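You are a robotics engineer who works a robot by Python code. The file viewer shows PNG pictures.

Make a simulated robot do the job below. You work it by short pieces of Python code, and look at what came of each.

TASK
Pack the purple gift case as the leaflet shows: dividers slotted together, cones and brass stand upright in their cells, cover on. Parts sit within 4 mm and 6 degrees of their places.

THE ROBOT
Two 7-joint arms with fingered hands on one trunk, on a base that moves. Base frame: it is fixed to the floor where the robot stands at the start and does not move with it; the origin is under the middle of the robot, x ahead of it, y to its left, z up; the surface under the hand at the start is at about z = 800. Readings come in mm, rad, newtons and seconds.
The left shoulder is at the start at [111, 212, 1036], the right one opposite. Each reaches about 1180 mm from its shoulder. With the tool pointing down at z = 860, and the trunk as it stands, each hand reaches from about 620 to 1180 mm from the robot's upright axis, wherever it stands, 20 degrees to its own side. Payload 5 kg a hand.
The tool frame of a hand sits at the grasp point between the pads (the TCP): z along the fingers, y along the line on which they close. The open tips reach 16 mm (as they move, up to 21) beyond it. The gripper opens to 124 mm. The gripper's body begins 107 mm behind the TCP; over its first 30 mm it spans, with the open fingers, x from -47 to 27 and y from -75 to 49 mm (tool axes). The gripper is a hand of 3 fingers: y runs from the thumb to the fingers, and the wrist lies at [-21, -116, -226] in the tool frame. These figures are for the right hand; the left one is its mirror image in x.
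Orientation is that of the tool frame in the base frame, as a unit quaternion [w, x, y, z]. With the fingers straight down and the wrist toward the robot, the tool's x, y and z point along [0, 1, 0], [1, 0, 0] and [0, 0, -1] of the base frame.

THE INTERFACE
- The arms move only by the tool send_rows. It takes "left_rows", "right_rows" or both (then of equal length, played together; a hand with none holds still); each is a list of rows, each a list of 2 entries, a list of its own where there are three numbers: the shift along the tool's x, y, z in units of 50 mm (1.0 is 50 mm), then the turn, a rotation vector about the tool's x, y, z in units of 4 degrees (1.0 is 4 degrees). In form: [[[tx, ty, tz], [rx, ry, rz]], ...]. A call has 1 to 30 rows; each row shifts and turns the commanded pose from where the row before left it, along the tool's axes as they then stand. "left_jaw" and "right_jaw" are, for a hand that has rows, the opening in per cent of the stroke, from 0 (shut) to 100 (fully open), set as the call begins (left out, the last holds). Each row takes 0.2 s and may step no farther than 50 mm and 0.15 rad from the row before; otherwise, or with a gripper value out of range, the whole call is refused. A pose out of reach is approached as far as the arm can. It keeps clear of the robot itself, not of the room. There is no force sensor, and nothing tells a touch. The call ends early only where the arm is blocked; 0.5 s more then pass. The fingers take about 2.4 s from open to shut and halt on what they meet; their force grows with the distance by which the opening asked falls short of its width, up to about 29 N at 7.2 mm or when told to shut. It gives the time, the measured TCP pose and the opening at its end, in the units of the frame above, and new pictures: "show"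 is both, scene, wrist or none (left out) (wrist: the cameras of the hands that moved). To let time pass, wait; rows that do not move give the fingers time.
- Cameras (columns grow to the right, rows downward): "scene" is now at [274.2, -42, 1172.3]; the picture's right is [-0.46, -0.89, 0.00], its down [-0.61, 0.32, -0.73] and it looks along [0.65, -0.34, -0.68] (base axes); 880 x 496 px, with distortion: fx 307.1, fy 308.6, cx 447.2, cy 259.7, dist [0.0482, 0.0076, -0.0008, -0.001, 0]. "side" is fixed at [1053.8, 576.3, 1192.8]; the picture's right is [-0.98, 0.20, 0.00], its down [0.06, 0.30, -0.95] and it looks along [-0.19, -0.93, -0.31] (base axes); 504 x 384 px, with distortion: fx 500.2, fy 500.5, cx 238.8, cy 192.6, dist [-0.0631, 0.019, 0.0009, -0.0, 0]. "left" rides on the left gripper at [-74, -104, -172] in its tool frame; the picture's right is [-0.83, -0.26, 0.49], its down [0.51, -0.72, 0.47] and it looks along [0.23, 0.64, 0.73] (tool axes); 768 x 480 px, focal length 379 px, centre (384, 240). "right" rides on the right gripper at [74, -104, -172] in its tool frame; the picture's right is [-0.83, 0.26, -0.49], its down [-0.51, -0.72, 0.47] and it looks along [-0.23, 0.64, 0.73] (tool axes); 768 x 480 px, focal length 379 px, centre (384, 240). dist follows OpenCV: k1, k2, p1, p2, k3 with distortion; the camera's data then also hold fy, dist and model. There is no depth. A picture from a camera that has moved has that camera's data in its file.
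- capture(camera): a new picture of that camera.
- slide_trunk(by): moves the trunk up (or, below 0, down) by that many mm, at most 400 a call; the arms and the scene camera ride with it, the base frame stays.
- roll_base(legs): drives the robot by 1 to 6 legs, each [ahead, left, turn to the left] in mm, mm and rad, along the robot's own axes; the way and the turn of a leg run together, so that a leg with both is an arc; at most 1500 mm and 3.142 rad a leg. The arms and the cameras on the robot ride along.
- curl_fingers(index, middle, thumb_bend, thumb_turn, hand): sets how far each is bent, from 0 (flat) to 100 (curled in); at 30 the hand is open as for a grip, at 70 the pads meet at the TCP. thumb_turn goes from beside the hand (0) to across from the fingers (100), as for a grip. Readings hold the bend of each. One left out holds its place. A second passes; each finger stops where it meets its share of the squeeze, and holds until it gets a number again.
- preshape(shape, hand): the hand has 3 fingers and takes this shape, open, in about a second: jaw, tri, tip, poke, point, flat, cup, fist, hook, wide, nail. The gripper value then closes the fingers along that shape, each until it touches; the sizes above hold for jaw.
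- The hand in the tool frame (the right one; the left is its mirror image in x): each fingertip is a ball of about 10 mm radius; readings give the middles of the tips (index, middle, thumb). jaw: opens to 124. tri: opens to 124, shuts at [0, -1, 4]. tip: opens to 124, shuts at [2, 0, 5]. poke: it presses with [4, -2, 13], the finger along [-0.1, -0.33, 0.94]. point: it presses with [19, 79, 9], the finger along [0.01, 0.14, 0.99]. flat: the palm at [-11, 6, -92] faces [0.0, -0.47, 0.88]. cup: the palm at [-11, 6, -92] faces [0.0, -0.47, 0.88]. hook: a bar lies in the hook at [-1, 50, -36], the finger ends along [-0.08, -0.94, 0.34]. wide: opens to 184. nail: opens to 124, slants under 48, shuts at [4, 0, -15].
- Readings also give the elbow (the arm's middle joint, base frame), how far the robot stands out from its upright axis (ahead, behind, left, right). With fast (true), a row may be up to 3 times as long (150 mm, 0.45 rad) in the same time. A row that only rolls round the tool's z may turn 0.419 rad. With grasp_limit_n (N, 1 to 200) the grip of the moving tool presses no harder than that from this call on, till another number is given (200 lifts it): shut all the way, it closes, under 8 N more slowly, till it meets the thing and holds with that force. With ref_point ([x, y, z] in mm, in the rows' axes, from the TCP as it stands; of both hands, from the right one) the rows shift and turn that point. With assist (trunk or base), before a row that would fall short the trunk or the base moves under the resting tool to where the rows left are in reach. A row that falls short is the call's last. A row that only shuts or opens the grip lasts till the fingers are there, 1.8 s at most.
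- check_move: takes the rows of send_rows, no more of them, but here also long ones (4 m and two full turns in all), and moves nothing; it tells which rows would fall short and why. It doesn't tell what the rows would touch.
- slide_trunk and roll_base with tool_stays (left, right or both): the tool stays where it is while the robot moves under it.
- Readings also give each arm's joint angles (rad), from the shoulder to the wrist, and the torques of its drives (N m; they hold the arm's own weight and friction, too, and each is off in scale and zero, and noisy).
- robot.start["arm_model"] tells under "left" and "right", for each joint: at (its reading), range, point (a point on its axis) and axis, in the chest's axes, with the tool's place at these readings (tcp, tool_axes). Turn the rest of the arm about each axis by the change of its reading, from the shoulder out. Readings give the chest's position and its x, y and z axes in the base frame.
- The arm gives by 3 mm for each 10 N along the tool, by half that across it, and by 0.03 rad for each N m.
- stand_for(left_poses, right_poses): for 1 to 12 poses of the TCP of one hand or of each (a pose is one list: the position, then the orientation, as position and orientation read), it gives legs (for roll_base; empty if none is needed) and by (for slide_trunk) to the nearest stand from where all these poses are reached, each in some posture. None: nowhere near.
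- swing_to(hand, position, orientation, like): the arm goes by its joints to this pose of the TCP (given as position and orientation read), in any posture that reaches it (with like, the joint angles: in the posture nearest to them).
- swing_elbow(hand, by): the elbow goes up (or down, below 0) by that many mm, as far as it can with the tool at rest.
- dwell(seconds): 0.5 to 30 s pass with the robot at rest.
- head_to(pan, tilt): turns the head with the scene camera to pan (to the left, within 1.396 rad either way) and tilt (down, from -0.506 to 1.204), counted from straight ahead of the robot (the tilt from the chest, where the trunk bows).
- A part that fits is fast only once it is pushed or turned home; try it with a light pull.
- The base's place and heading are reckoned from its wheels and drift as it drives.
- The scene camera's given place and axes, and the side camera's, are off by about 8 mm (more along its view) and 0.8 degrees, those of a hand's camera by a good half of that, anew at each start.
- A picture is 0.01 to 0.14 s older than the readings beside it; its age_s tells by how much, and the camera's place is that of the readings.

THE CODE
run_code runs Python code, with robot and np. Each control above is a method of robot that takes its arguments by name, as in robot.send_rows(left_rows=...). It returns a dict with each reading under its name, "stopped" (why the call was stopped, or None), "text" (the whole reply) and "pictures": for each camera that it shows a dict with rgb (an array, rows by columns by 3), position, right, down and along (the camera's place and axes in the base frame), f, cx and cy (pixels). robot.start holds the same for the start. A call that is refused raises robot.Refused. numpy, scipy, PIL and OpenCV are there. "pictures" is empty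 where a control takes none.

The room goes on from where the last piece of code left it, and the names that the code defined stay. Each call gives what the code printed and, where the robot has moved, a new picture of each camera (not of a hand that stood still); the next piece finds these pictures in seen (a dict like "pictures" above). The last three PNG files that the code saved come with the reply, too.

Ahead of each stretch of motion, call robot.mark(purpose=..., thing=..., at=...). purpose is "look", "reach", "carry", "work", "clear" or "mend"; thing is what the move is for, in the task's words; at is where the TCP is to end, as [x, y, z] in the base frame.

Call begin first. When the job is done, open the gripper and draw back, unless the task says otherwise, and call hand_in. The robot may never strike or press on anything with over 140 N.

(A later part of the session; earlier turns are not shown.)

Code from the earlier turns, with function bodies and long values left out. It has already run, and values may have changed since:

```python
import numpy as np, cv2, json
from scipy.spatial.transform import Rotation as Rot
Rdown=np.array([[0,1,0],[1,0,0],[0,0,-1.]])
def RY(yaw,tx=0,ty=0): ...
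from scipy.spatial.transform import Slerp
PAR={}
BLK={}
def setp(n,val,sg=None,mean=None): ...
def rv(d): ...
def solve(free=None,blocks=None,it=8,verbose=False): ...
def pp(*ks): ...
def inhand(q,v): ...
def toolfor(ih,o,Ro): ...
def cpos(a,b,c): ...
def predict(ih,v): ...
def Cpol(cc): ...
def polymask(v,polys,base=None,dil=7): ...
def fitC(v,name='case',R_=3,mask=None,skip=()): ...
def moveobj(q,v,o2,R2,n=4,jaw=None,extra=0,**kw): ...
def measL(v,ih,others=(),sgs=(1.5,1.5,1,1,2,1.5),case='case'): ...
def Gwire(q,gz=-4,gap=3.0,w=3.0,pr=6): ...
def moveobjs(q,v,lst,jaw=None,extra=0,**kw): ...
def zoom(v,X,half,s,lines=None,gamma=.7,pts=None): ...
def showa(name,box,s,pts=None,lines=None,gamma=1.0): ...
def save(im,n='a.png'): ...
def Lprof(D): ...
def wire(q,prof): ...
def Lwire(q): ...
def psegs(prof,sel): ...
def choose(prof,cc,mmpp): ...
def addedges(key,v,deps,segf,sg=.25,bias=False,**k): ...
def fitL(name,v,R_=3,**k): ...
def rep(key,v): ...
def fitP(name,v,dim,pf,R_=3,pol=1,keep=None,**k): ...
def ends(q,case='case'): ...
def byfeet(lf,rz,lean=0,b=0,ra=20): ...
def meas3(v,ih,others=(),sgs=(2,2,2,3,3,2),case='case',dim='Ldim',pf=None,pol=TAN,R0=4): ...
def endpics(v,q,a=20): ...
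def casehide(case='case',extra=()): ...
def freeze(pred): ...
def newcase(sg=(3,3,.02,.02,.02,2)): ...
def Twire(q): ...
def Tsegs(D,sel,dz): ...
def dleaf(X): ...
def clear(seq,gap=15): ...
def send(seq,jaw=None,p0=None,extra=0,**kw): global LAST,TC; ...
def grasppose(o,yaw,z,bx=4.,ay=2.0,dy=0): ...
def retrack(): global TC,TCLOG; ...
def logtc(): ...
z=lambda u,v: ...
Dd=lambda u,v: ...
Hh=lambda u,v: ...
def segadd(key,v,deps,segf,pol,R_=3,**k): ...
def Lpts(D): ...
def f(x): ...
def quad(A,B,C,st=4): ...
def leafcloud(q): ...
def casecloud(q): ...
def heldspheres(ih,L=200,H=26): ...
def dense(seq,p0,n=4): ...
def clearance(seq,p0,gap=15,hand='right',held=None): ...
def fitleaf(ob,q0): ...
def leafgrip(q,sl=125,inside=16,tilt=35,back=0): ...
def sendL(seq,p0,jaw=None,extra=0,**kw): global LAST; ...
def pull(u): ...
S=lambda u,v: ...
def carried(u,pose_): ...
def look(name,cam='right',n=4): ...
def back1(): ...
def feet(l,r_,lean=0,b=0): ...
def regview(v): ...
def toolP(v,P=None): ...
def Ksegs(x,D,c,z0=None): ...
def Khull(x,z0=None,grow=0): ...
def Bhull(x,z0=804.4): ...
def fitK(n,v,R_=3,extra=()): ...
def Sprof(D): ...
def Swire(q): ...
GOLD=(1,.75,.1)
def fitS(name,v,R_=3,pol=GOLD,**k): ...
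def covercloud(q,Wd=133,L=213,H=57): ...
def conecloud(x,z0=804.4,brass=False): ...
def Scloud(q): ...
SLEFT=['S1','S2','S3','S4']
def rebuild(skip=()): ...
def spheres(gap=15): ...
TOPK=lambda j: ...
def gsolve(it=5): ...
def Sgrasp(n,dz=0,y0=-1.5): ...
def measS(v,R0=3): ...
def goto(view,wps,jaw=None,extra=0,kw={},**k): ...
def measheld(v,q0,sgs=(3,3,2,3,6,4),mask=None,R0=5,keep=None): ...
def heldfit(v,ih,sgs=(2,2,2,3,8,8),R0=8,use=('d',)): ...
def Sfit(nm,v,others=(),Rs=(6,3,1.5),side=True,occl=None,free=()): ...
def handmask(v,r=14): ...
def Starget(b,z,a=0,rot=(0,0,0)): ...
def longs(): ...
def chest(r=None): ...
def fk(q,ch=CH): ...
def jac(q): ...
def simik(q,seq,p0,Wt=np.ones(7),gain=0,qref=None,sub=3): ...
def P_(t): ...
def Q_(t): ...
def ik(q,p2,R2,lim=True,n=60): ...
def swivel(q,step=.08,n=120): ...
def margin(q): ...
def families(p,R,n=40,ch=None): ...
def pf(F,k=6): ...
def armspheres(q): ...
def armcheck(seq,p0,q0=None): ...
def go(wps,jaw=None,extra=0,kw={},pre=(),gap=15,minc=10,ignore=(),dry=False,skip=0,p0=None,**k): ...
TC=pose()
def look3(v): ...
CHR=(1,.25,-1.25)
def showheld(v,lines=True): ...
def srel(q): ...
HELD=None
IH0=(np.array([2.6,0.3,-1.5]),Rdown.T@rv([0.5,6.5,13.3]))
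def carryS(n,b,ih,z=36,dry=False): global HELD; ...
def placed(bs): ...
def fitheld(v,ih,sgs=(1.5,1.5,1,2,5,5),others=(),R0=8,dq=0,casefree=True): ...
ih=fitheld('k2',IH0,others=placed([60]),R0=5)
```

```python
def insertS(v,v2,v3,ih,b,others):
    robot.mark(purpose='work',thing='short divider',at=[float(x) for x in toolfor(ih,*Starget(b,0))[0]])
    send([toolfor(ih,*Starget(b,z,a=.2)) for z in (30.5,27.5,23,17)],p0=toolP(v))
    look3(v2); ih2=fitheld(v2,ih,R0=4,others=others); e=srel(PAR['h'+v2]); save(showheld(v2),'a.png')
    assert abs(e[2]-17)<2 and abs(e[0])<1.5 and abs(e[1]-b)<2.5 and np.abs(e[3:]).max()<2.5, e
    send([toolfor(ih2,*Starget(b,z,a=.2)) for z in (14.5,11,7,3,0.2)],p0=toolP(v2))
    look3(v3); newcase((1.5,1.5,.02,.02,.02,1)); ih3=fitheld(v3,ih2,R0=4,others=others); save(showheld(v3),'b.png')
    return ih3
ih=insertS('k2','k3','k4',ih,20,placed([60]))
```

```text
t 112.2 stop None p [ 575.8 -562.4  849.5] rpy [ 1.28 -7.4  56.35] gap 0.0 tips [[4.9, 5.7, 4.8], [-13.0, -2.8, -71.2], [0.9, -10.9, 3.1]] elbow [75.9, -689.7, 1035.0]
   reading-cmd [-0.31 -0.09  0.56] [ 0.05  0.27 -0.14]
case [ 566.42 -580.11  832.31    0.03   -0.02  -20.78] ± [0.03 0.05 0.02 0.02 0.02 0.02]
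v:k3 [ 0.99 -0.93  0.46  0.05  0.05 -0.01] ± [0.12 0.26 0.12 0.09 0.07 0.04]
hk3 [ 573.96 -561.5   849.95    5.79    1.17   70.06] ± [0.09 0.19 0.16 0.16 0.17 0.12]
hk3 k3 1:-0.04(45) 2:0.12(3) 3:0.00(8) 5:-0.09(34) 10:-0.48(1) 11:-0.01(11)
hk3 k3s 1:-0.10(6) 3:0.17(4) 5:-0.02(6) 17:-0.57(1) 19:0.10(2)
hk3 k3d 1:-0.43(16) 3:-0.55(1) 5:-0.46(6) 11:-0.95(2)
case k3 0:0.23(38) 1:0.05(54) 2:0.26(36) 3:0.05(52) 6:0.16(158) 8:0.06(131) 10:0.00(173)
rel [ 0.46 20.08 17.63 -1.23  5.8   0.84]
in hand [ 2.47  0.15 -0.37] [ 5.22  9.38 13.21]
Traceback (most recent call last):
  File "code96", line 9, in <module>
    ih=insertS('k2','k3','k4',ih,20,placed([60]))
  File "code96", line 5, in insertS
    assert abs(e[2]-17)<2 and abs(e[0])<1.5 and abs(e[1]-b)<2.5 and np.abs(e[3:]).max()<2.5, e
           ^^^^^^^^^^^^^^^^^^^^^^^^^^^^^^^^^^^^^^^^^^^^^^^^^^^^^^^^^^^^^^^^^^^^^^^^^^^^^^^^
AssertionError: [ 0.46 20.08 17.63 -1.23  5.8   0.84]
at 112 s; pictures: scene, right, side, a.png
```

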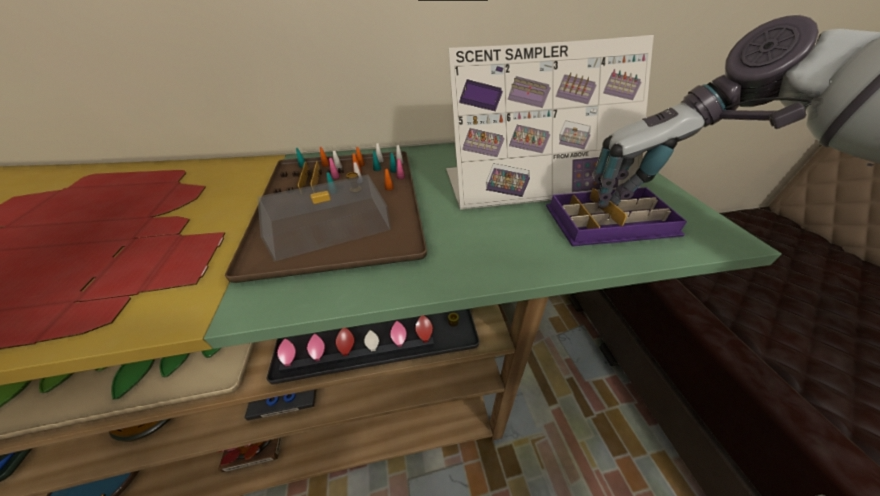

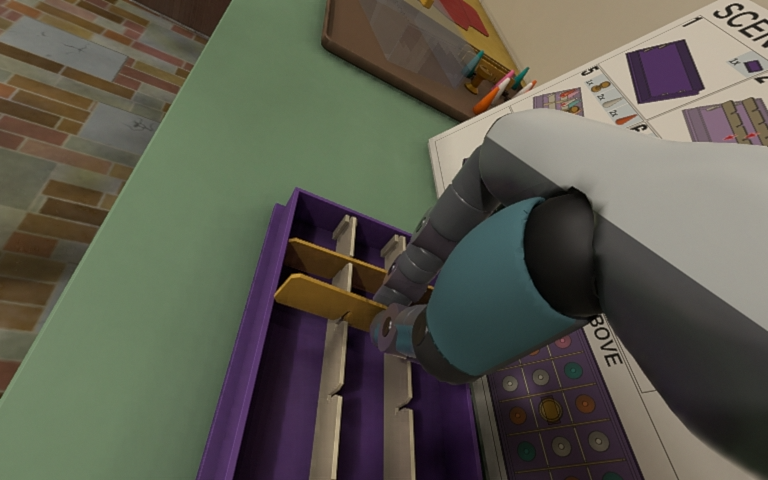

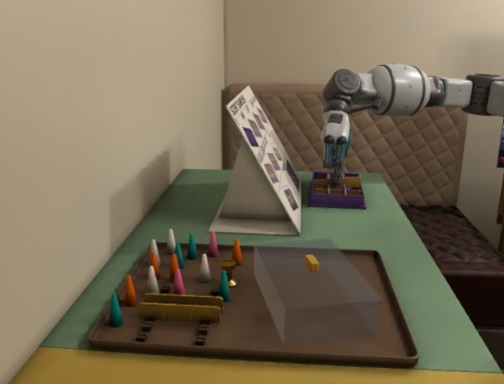

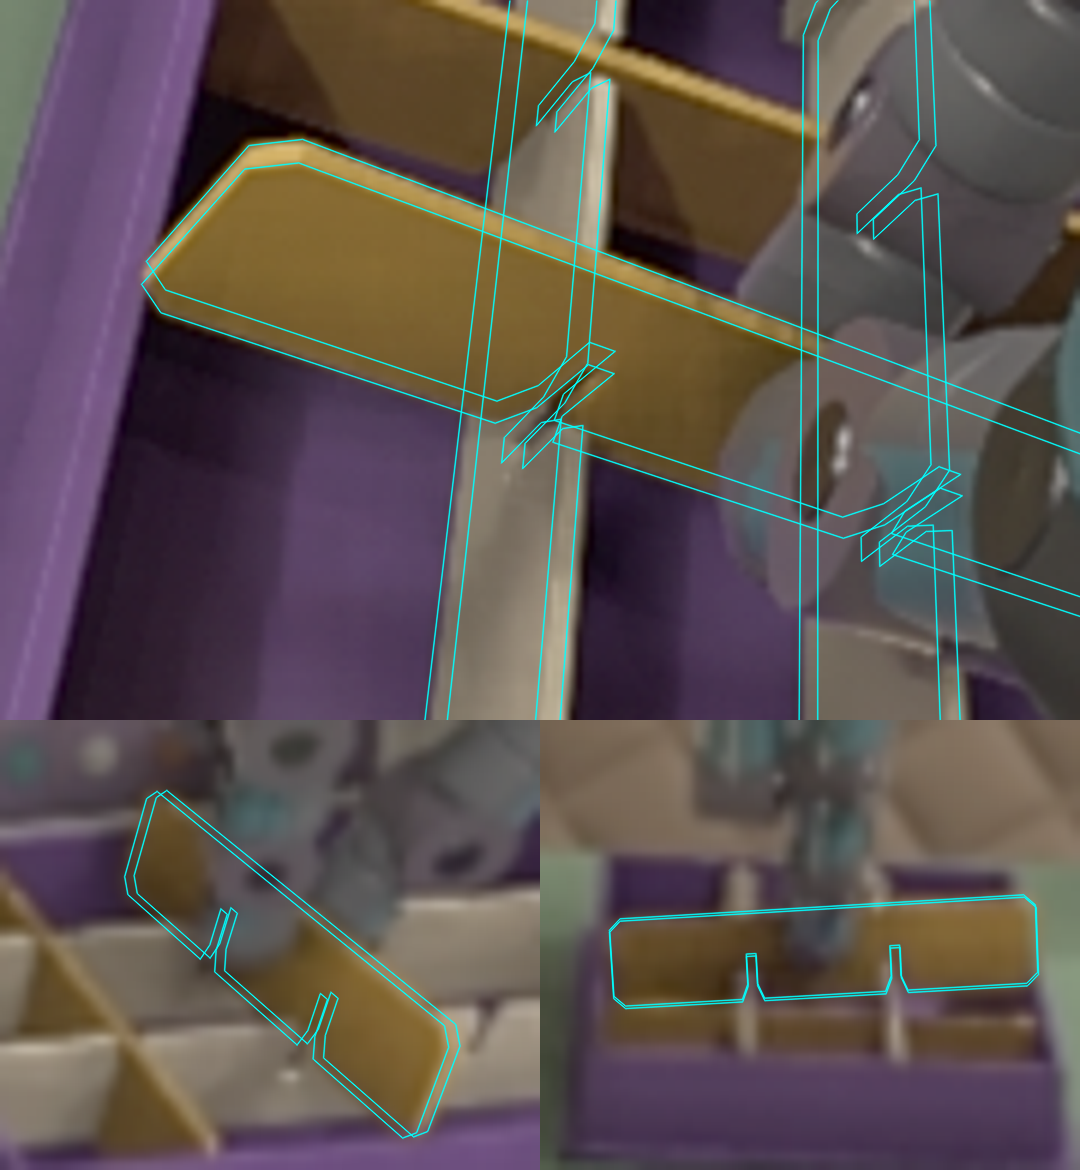

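```python
ih2=inhand(PAR['hk3'],'k3')
robot.mark(purpose='mend',thing='short divider',at=[float(x) for x in toolfor(ih2,*Starget(20,16))[0]])
seq=[toolfor(ih2,*Starget(20,z,a=a,rot=(0,ry,0))) for z,a,ry in ((18.3,1.6,5.3),(18,1.2,2.7),(16,.5,0))]
send(seq,p0=toolP('k3'))
look3('k4'); ih=fitheld('k4',ih2,R0=5,others=placed([60])); save(showheld('k4'),'a.png')
```

```text
t 113.2 stop None p [ 575.3 -561.8  849.1] rpy [ -4.3  -10.05  56.49] gap 0.0 tips [[4.9, 5.7, 4.8], [-13.0, -2.8, -71.2], [0.9, -10.9, 3.1]] elbow [54.8, -688.4, 1030.7]
   reading-cmd [-0.84  0.64  1.56] [ 0.1   0.07 -0.01]
case [ 566.42 -580.12  832.3     0.03   -0.02  -20.77] ± [0.02 0.04 0.02 0.02 0.02 0.02]
v:k4 [ 0.28 -1.23  1.67 -0.03 -0.07  0.01] ± [0.14 0.27 0.12 0.09 0.07 0.04]
hk4 [ 572.21 -560.21  848.06   -4.72    0.22   69.65] ± [0.15 0.19 0.16 0.16 0.18 0.12]
hk4 k4 1:0.05(50) 2:0.02(3) 5:-0.02(31) 6:0.02(1) 10:-0.00(1) 11:-0.02(9)
hk4 k4s 1:0.12(7) 3:0.00(1) 5:0.16(2) 17:-0.02(3) 19:-0.15(2)
hk4 k4d 1:-0.23(17) 17:-1.06(5)
case k4 0:0.07(36) 1:0.05(54) 2:0.02(37) 3:0.04(52) 6:0.16(147) 8:0.10(124) 10:-0.00(181)
rel [-1.64 20.67 15.74 -0.23 -4.7   0.42]
in hand [2.99 0.14 0.06] [ 0.74  9.09 13.88]
at 113 s; pictures: scene, right, side, a.png
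```

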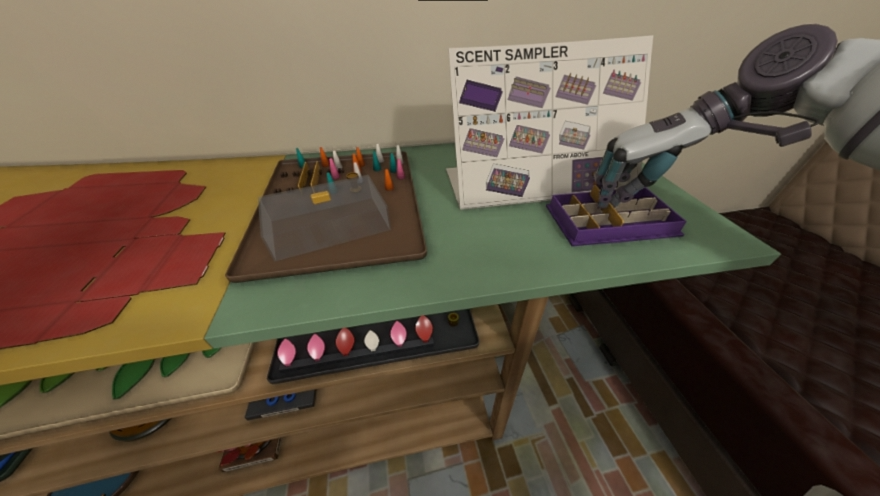

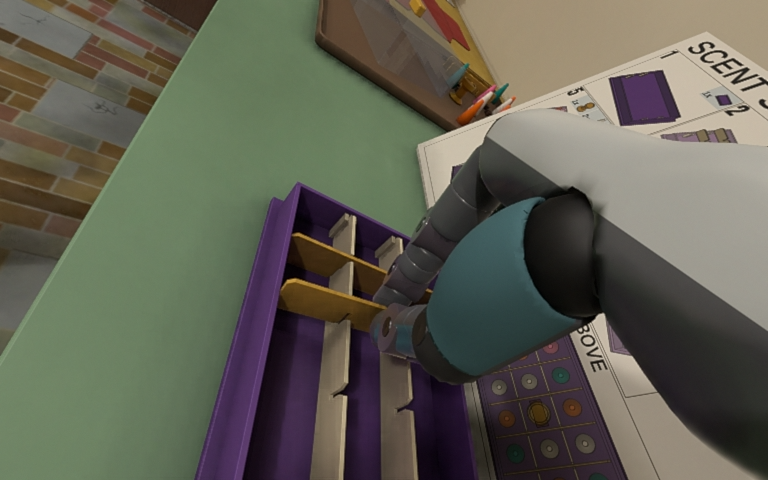

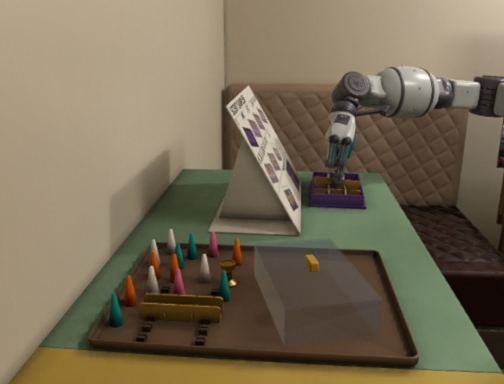

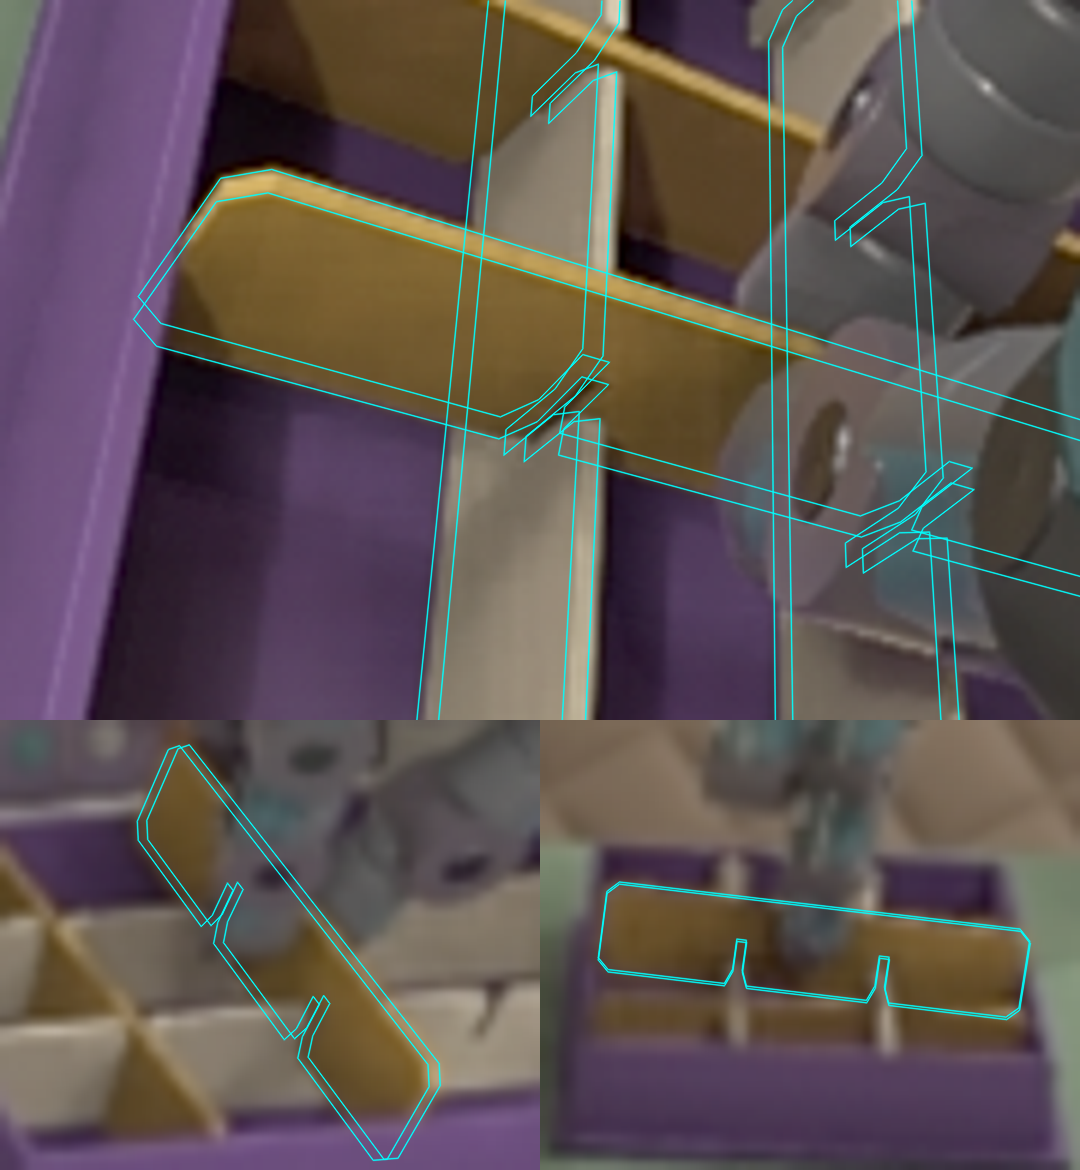

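```python
robot.mark(purpose='work',thing='short divider',at=[float(x) for x in toolfor(ih,*Starget(20,0))[0]])
seq=[toolfor(ih,*Starget(20,z,a=a,rot=(0,ry,0))) for z,a,ry in ((15,-.3,-1.8),(13.5,.3,0),(10.5,.3,0),(7,.3,0),(3,.3,0),(.2,.3,0))]
send(seq,p0=toolP('k4'))
look3('k5'); newcase((1.5,1.5,.02,.02,.02,1)); ih=fitheld('k5',ih,R0=4,others=placed([60])); save(showheld('k5'),'a.png')
```

```text
t 114.7 stop None p [ 576.9 -562.7  832.8] rpy [ 0.26 -9.66 55.18] gap 0.0 tips [[4.9, 5.7, 4.8], [-13.0, -2.8, -71.2], [0.9, -10.9, 3.1]] elbow [66.1, -689.5, 1029.7]
   reading-cmd [-0.84  1.08  1.03] [ 0.41 -0.3  -0.14]
case [ 567.04 -579.09  832.3     0.04   -0.02  -20.72] ± [0.45 0.51 0.02 0.02 0.02 0.11]
v:k5 [-1.12 -0.11  0.38  0.16 -0.    0.07] ± [0.44 0.46 0.13 0.1  0.07 0.11]
hk5 [ 574.62 -560.72  831.64    0.48   -0.62   69.53] ± [0.48 0.47 0.21 0.24 0.19 0.19]
hk5 k5 1:-0.01(51) 2:0.06(2) 5:0.02(32) 6:0.24(1) 11:-0.99(1)
hk5 k5s 1:0.18(6) 19:-0.20(3)
hk5 k5d 1:-0.25(16)
case k5 0:0.06(40) 1:0.06(57) 2:-0.06(39) 3:0.10(54) 6:0.07(145) 8:0.03(131) 10:0.02(186)
rel [ 0.6  19.87 -0.68  0.57  0.51  0.24]
in hand [2.96 0.38 0.5 ] [ 1.34  8.98 14.18]
at 115 s; pictures: scene, right, side, a.png
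```

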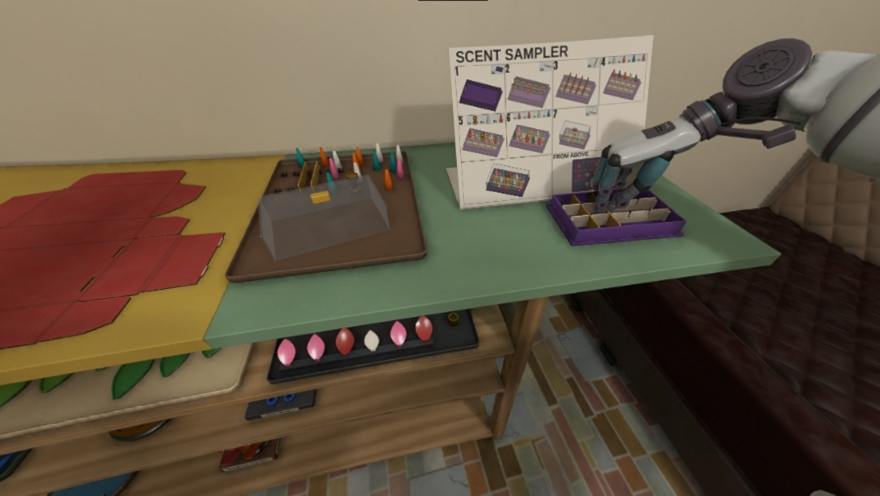

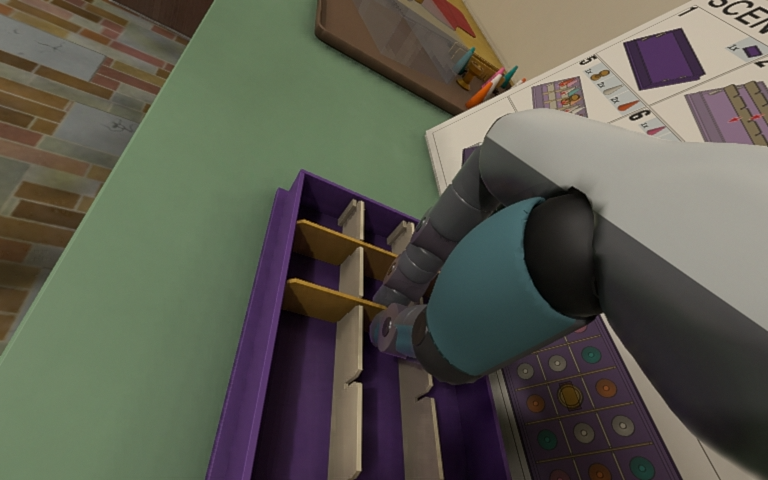

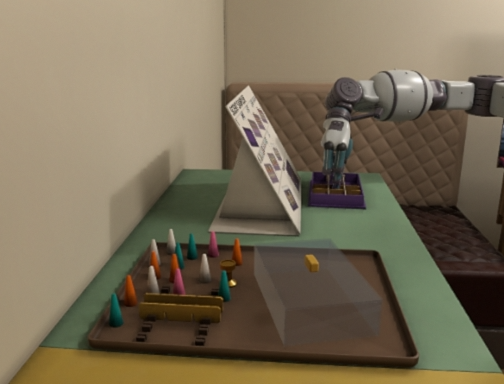

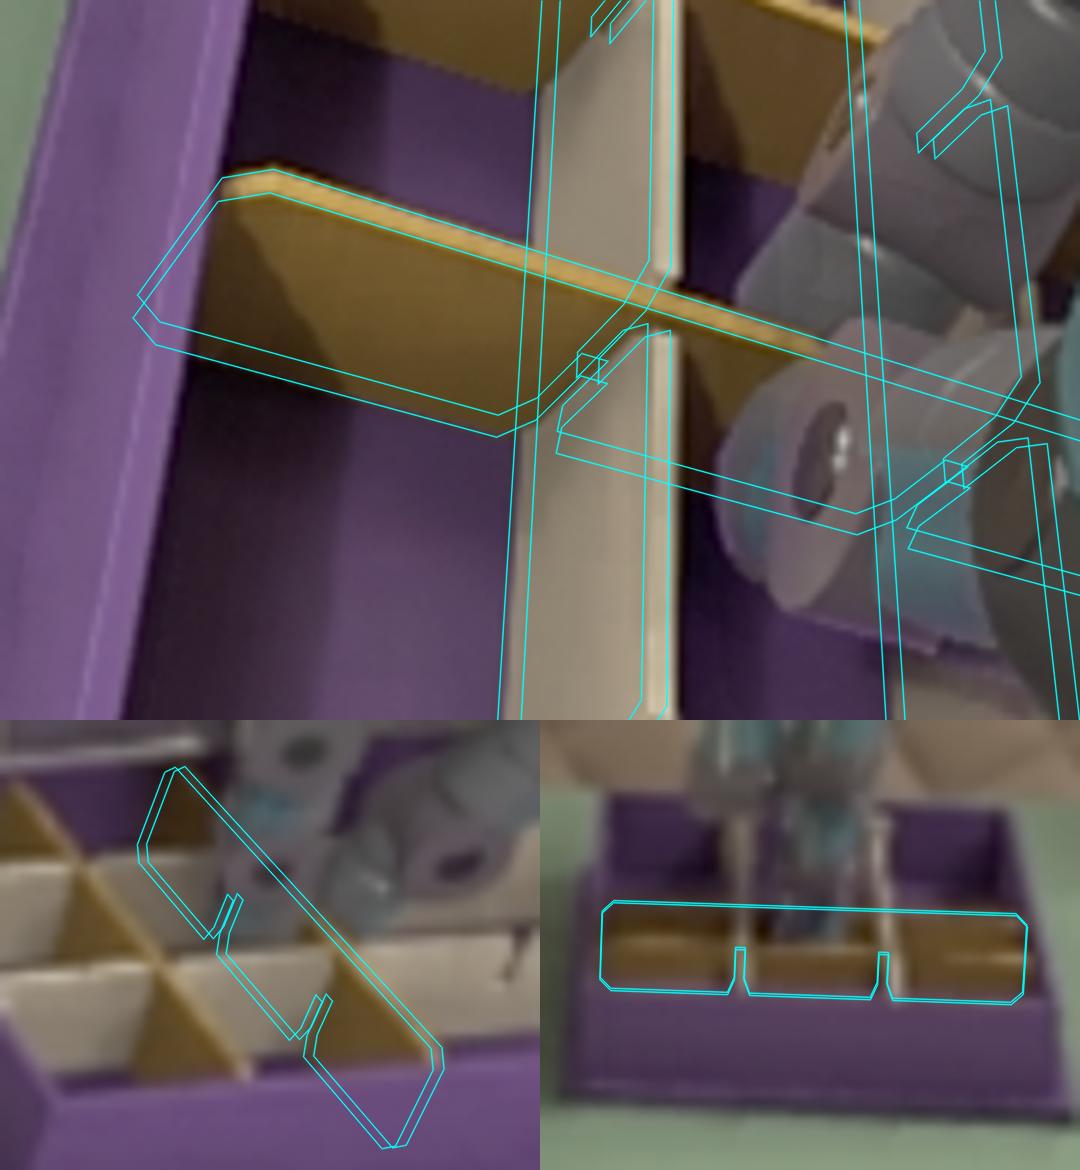

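```python
def fetchS(n,v):
    global HELD
    HELD=None; rebuild(skip=(n,))
    hp=Sgrasp(n,15); up=(TC[0]+[0,0,45],TC[1])
    wps=[up,(np.array([620,-330,925.]),RY(62)),(np.array([790,-140,935.]),RY(68)),(hp[0]+[-10,0,62],hp[1]),hp]
    go(wps,dry=True,skip=2,gap=10)
    robot.mark(purpose='clear',thing='short divider',at=[float(x) for x in up[0]])
    send([TC],jaw=7)
    robot.mark(purpose='reach',thing='short divider',at=[float(x) for x in Sgrasp(n,0)[0]])
    go(wps,skip=2,minc=3,gap=10); logtc()
    measS(v)
    save(showa(v,(200,180,500,420),4,lines=[w for n_ in SLEFT for w in Swire(PAR[n_])],gamma=.7),'a.png')
fetchS('S3','l0')
```

```text
rows 22 {'leaflet': 93, 'case': 44, 'cover': 47, 'cones': 28, 'rack': 5, 'wall': 85} 
 arm {'near': 'leaflet', 'clear': 67, 'margin': 0.48, 'err': 0.0, 'dq': 0.24, 'elbow_z': 1035, 'q': array([ 2.24,  0.26, -1.43,  0.65,  1.97, -1.25, -0.95])}
t 116.2 stop None p [ 576.8 -562.9  832.5] rpy [ 0.23 -9.55 55.18] gap 10.0 tips [[3.0, 13.7, 4.5], [-12.7, -3.7, -62.6], [-0.5, -14.5, 3.8]] elbow [66.1, -689.5, 1029.7]
   reading-cmd [-0.94  0.88  0.73] [ 0.3  -0.26 -0.14]
rows 22 {'leaflet': 93, 'case': 44, 'cover': 47, 'cones': 28, 'rack': 5, 'wall': 85} 
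 arm {'near': 'leaflet', 'clear': 67, 'margin': 0.48, 'err': 0.0, 'dq': 0.24, 'elbow_z': 1035, 'q': array([ 2.24,  0.26, -1.43,  0.65,  1.97, -1.25, -0.95])}
t 121.1 stop None p [1019.9  -53.2  846.5] rpy [ 0.1   0.13 72.17] gap 7.9 tips [[3.0, 13.7, 4.5], [-12.6, -4.9, -56.6], [0.0, -14.1, 4.1]] elbow [583.4, -301.6, 1042.4]
   reading-cmd [ 1.61 -0.33  0.77] [-0.1   0.13 -0.4 ]
   q [2.257, 0.262, -1.475, 0.644, 2.011, -1.237, -0.951]
v:l0 [-0.13 -0.48 -0.46  0.24  0.15  0.14] ± [0.03 0.03 0.07 0.05 0.05 0.02]
S3 l0 1:-0.08(57) 2:-0.22(2) 3:-0.05(10)
in tool [array([ 1.73, -0.33, 15.45]), array([  1.67, -27.37,  15.21])] rpy [ 0.28  0.   72.33]
at 121 s; pictures: scene, right, side, a.png
```

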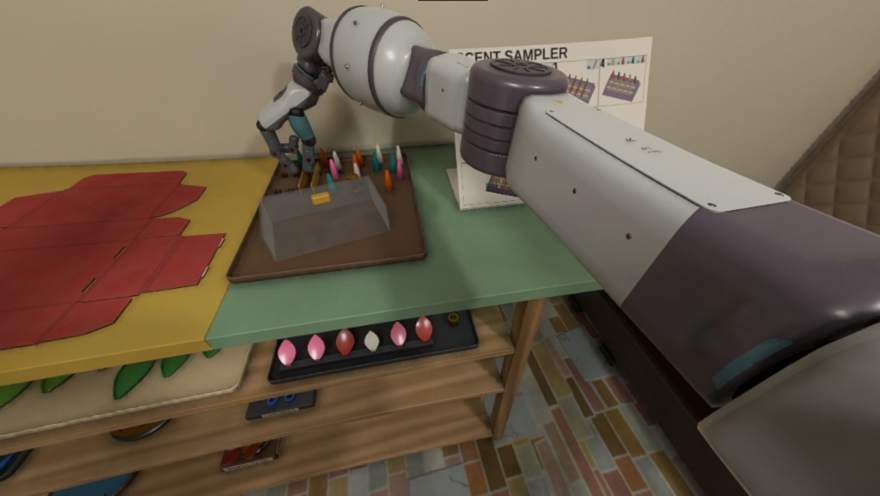

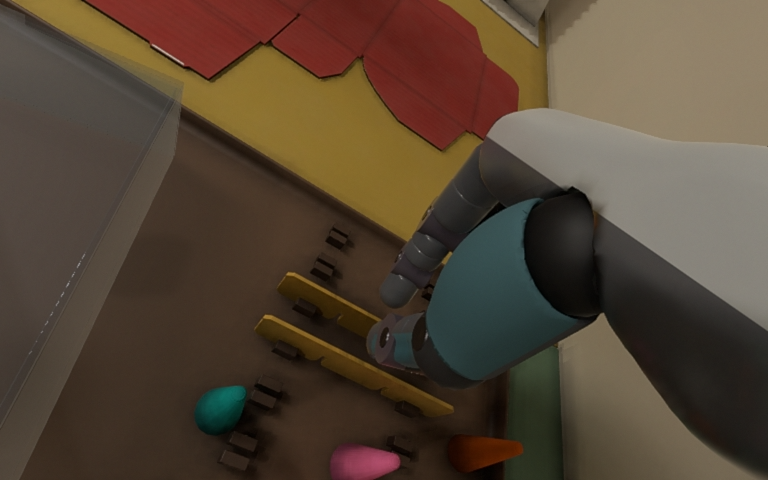

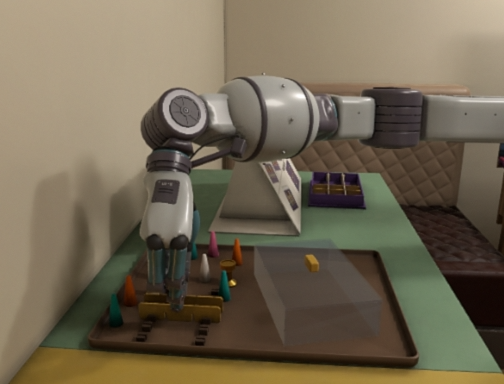

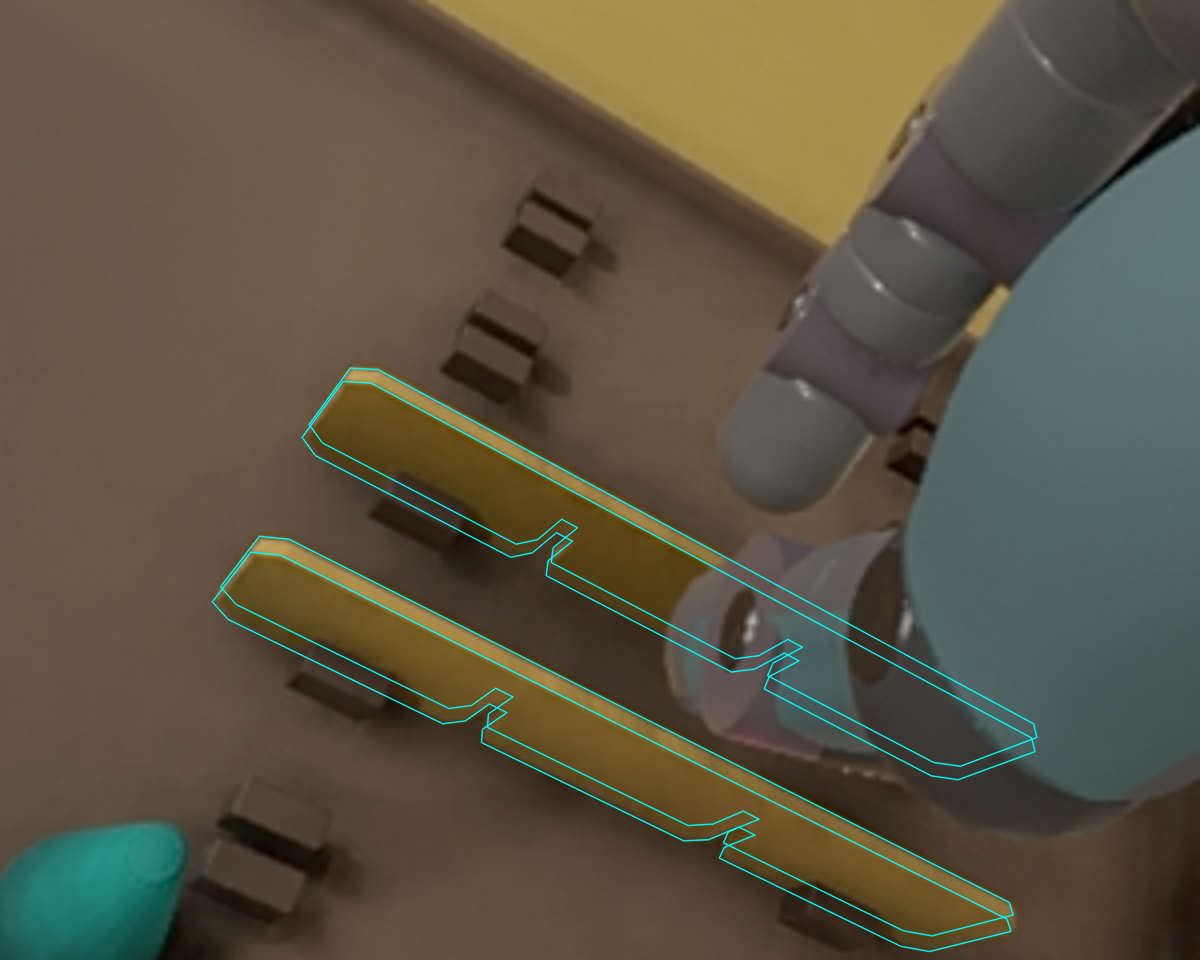

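```python
def pinchS(n,v,v2):
    goto(v,[Sgrasp(n,0)],v=10,acc=8)
    r=send([TC],jaw=0,grasp_limit_n=15)
    measS(v2); p,R=toolP(v2); e=R.T@(PAR[n][:3]-p)
    assert np.abs(e-[1.2,-1.5,0]).max()<3, e
    return (np.array([e[0]-.2,0,e[2]-.4]),Rdown.T@rv([0.4,7.7,12.7]))
IH0=pinchS('S3','l0','l1')
r=carryS('S3',-20,IH0,z=34); logtc()
look3('l2'); ih=fitheld('l2',IH0,others=placed([60,20]),R0=6); save(showheld('l2'),'a.png')
```

```text
t 122.1 stop None p [1019.5  -52.1  829.4] rpy [ 0.1   0.13 72.64] gap 7.9 tips [[3.0, 13.7, 4.5], [-12.6, -4.9, -56.6], [0.0, -14.1, 4.1]] elbow [581.6, -299.0, 1034.1]
   reading-cmd [ 0.93 -0.26 -1.02] [-0.02  0.41 -0.12]
t 123.0 stop None p [1019.5  -51.8  829.5] rpy [-0.02  0.11 72.64] gap 0.0 tips [[4.5, 6.2, 5.7], [-12.2, -4.6, -59.5], [-0.6, -10.4, 3.7]] elbow [581.6, -299.0, 1034.1]
   reading-cmd [ 0.93  0.04 -0.92] [-0.04  0.3  -0.12]
v:l1 [-0.26 -0.99 -0.11 -0.12 -0.13  0.03] ± [0.03 0.02 0.07 0.05 0.04 0.02]
S3 l1 1:0.38(51) 2:0.08(3) 3:0.09(11)
in tool [array([ 0.52, -2.02, -0.53]), array([  0.64, -29.06,  -0.64])] rpy [-0.16  0.27 72.72]
rows 26 {'leaflet': 43, 'case': 8, 'cover': 31, 'cones': 23, 'rack': 14, 'wall': 86} 
 arm {'near': 'leaflet', 'clear': 68, 'margin': 0.43, 'err': 0.0, 'dq': 0.24, 'elbow_z': 1034, 'q': array([ 2.31,  1.75, -1.55,  1.74,  2.25, -1.26, -1.08])}
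t 128.6 stop None p [ 558.9 -597.9  866.5] rpy [ 0.55 -7.86 56.76] gap 0.0 tips [[3.9, 8.5, 5.9], [-13.6, -1.7, -70.7], [-0.1, -8.2, 4.3]] elbow [60.4, -691.7, 1033.2]
   reading-cmd [-1.37 -0.02  1.13] [0.17 0.02 0.24]
   q [2.328, 1.752, -1.567, 1.733, 2.251, -1.26, -1.086]
case [ 567.02 -579.12  832.31    0.05   -0.03  -20.72] ± [0.03 0.07 0.02 0.02 0.02 0.03]
v:l2 [1.02 0.55 0.11 0.18 0.02 0.17] ± [0.13 0.31 0.12 0.08 0.07 0.04]
hl2 [ 560.09 -595.91  866.55    0.58    0.01   69.63] ± [0.1  0.22 0.16 0.13 0.17 0.1 ]
hl2 l2 1:-0.07(44) 2:0.03(3) 3:0.06(14) 4:0.10(2) 5:-0.10(27) 6:0.61(1) 10:-0.32(1) 11:-0.01(9)
hl2 l2s 1:-0.26(8) 3:-0.15(4) 5:-0.21(7) 11:-0.44(3) 17:-0.08(5) 19:0.12(3)
hl2 l2d 1:-0.45(14) 3:-0.54(2) 5:-0.05(6) 11:0.06(6) 17:-0.22(6) 19:-0.32(2)
case l2 0:0.11(30) 1:0.07(57) 2:0.10(30) 3:0.11(56) 6:0.13(120) 8:0.08(112) 10:0.03(155)
rel [ -0.53 -18.13  34.26  -0.06   0.61   0.35]
in hand [-0.08  2.48 -0.39] [ 0.83  8.03 12.76]
at 129 s; pictures: scene, right, side, a.png
```

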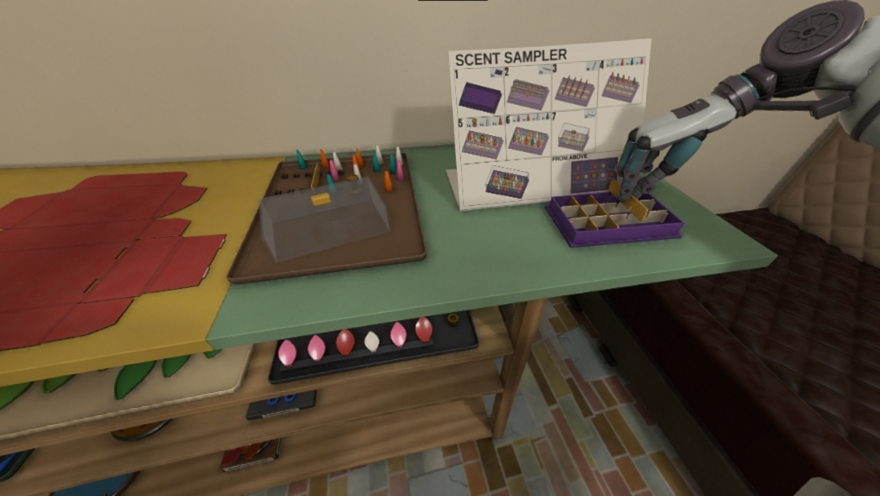

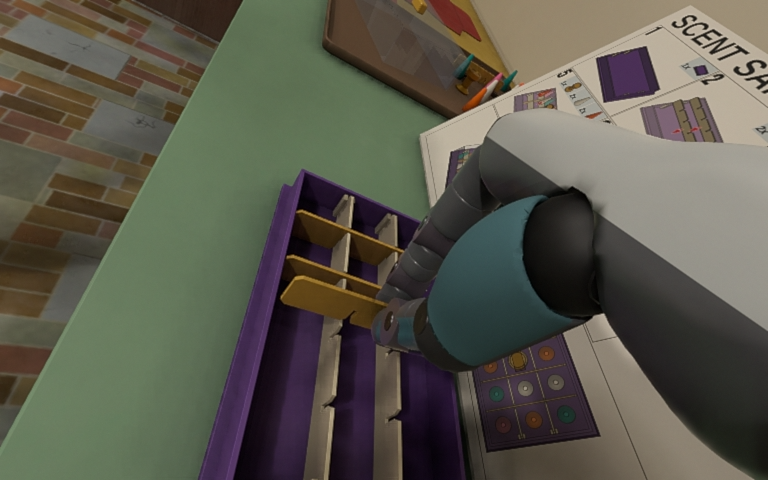

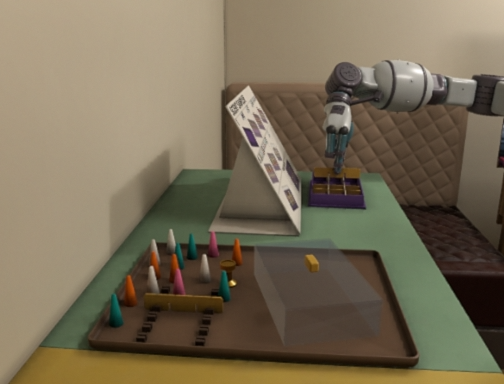

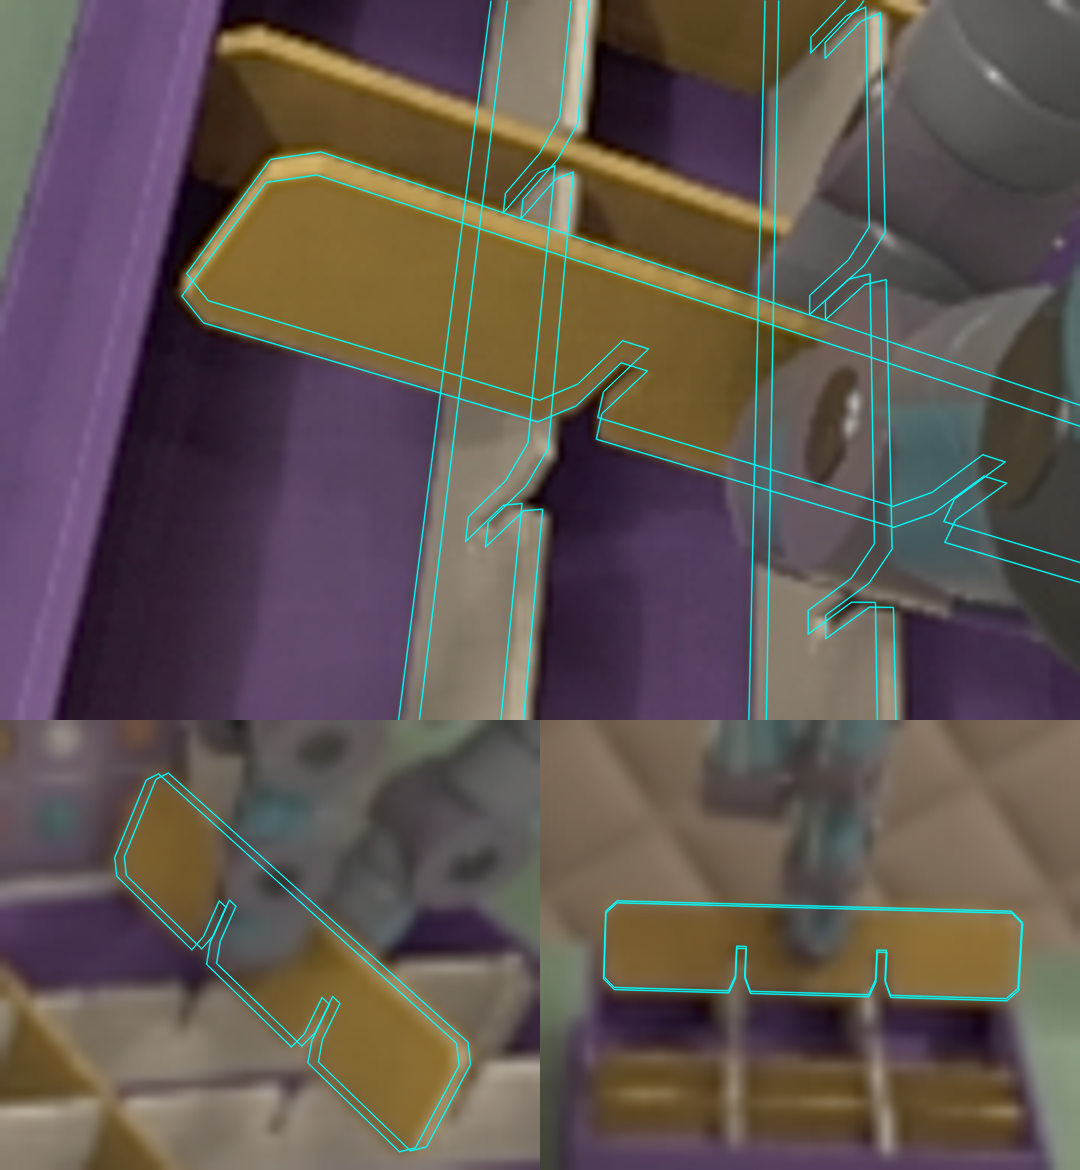

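```python
def insertS(v,v2,v3,ih,b,others,a=.6):
    robot.mark(purpose='work',thing='short divider',at=[float(x) for x in toolfor(ih,*Starget(b,0))[0]])
    send([toolfor(ih,*Starget(b,z,a=a)) for z in (30.5,27.5,23,17)],p0=toolP(v))
    look3(v2); ih2=fitheld(v2,ih,R0=4,others=others); e=srel(PAR['h'+v2]); save(showheld(v2),'a.png')
    assert abs(e[2]-17)<2 and abs(e[0])<1.5 and abs(e[1]-b)<2.5 and np.abs(e[3:]).max()<2.5, e
    send([toolfor(ih2,*Starget(b,z,a=.4)) for z in (14.5,11,7,3,0.0)],p0=toolP(v2))
    look3(v3); newcase((1.5,1.5,.02,.02,.02,1)); ih3=fitheld(v3,ih2,R0=4,others=others); save(showheld(v3),'b.png')
    return ih3
ih=insertS('l2','l3','l4',ih,-20,placed([60,20]))
```

```text
t 129.7 stop None p [ 559.4 -598.9  848.8] rpy [-0.06 -7.69 56.22] gap 0.0 tips [[3.9, 8.5, 5.9], [-13.6, -1.7, -70.7], [-0.1, -8.2, 4.3]] elbow [53.3, -686.8, 1036.3]
   reading-cmd [-0.97  1.15  0.38] [-0.14  0.17 -0.02]
case [ 567.02 -579.11  832.31    0.05   -0.03  -20.72] ± [0.03 0.06 0.02 0.02 0.02 0.02]
v:l3 [-0.08 -0.51 -1.09  0.26  0.02 -0.04] ± [0.14 0.31 0.11 0.08 0.07 0.04]
hl3 [ 559.6  -596.61  849.43   -5.45    0.68   68.75] ± [0.12 0.23 0.19 0.16 0.18 0.12]
hl3 l3 1:0.01(49) 2:0.05(3) 3:-0.33(2) 5:-0.03(31) 6:-0.50(1) 10:0.40(1) 11:0.01(6)
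hl3 l3s 1:0.04(5) 3:0.07(1) 5:-0.21(3) 17:-0.00(5) 19:-0.07(3)
hl3 l3d 1:-0.63(13) 17:-0.67(6) 19:-0.41(1)
case l3 0:0.09(30) 1:0.07(59) 2:0.04(30) 3:0.10(56) 6:0.11(122) 8:0.06(96) 10:-0.00(162)
rel [ -0.74 -18.98  17.14  -0.75  -5.42  -0.53]
in hand [ 0.56  2.57 -0.15] [-4.67  7.96 12.81]
Traceback (most recent call last):
  File "code101", line 9, in <module>
    ih=insertS('l2','l3','l4',ih,-20,placed([60,20]))
  File "code101", line 5, in insertS
    assert abs(e[2]-17)<2 and abs(e[0])<1.5 and abs(e[1]-b)<2.5 and np.abs(e[3:]).max()<2.5, e
           ^^^^^^^^^^^^^^^^^^^^^^^^^^^^^^^^^^^^^^^^^^^^^^^^^^^^^^^^^^^^^^^^^^^^^^^^^^^^^^^^
AssertionError: [ -0.74 -18.98  17.14  -0.75  -5.42  -0.53]
at 130 s; pictures: scene, right, side, a.png
```

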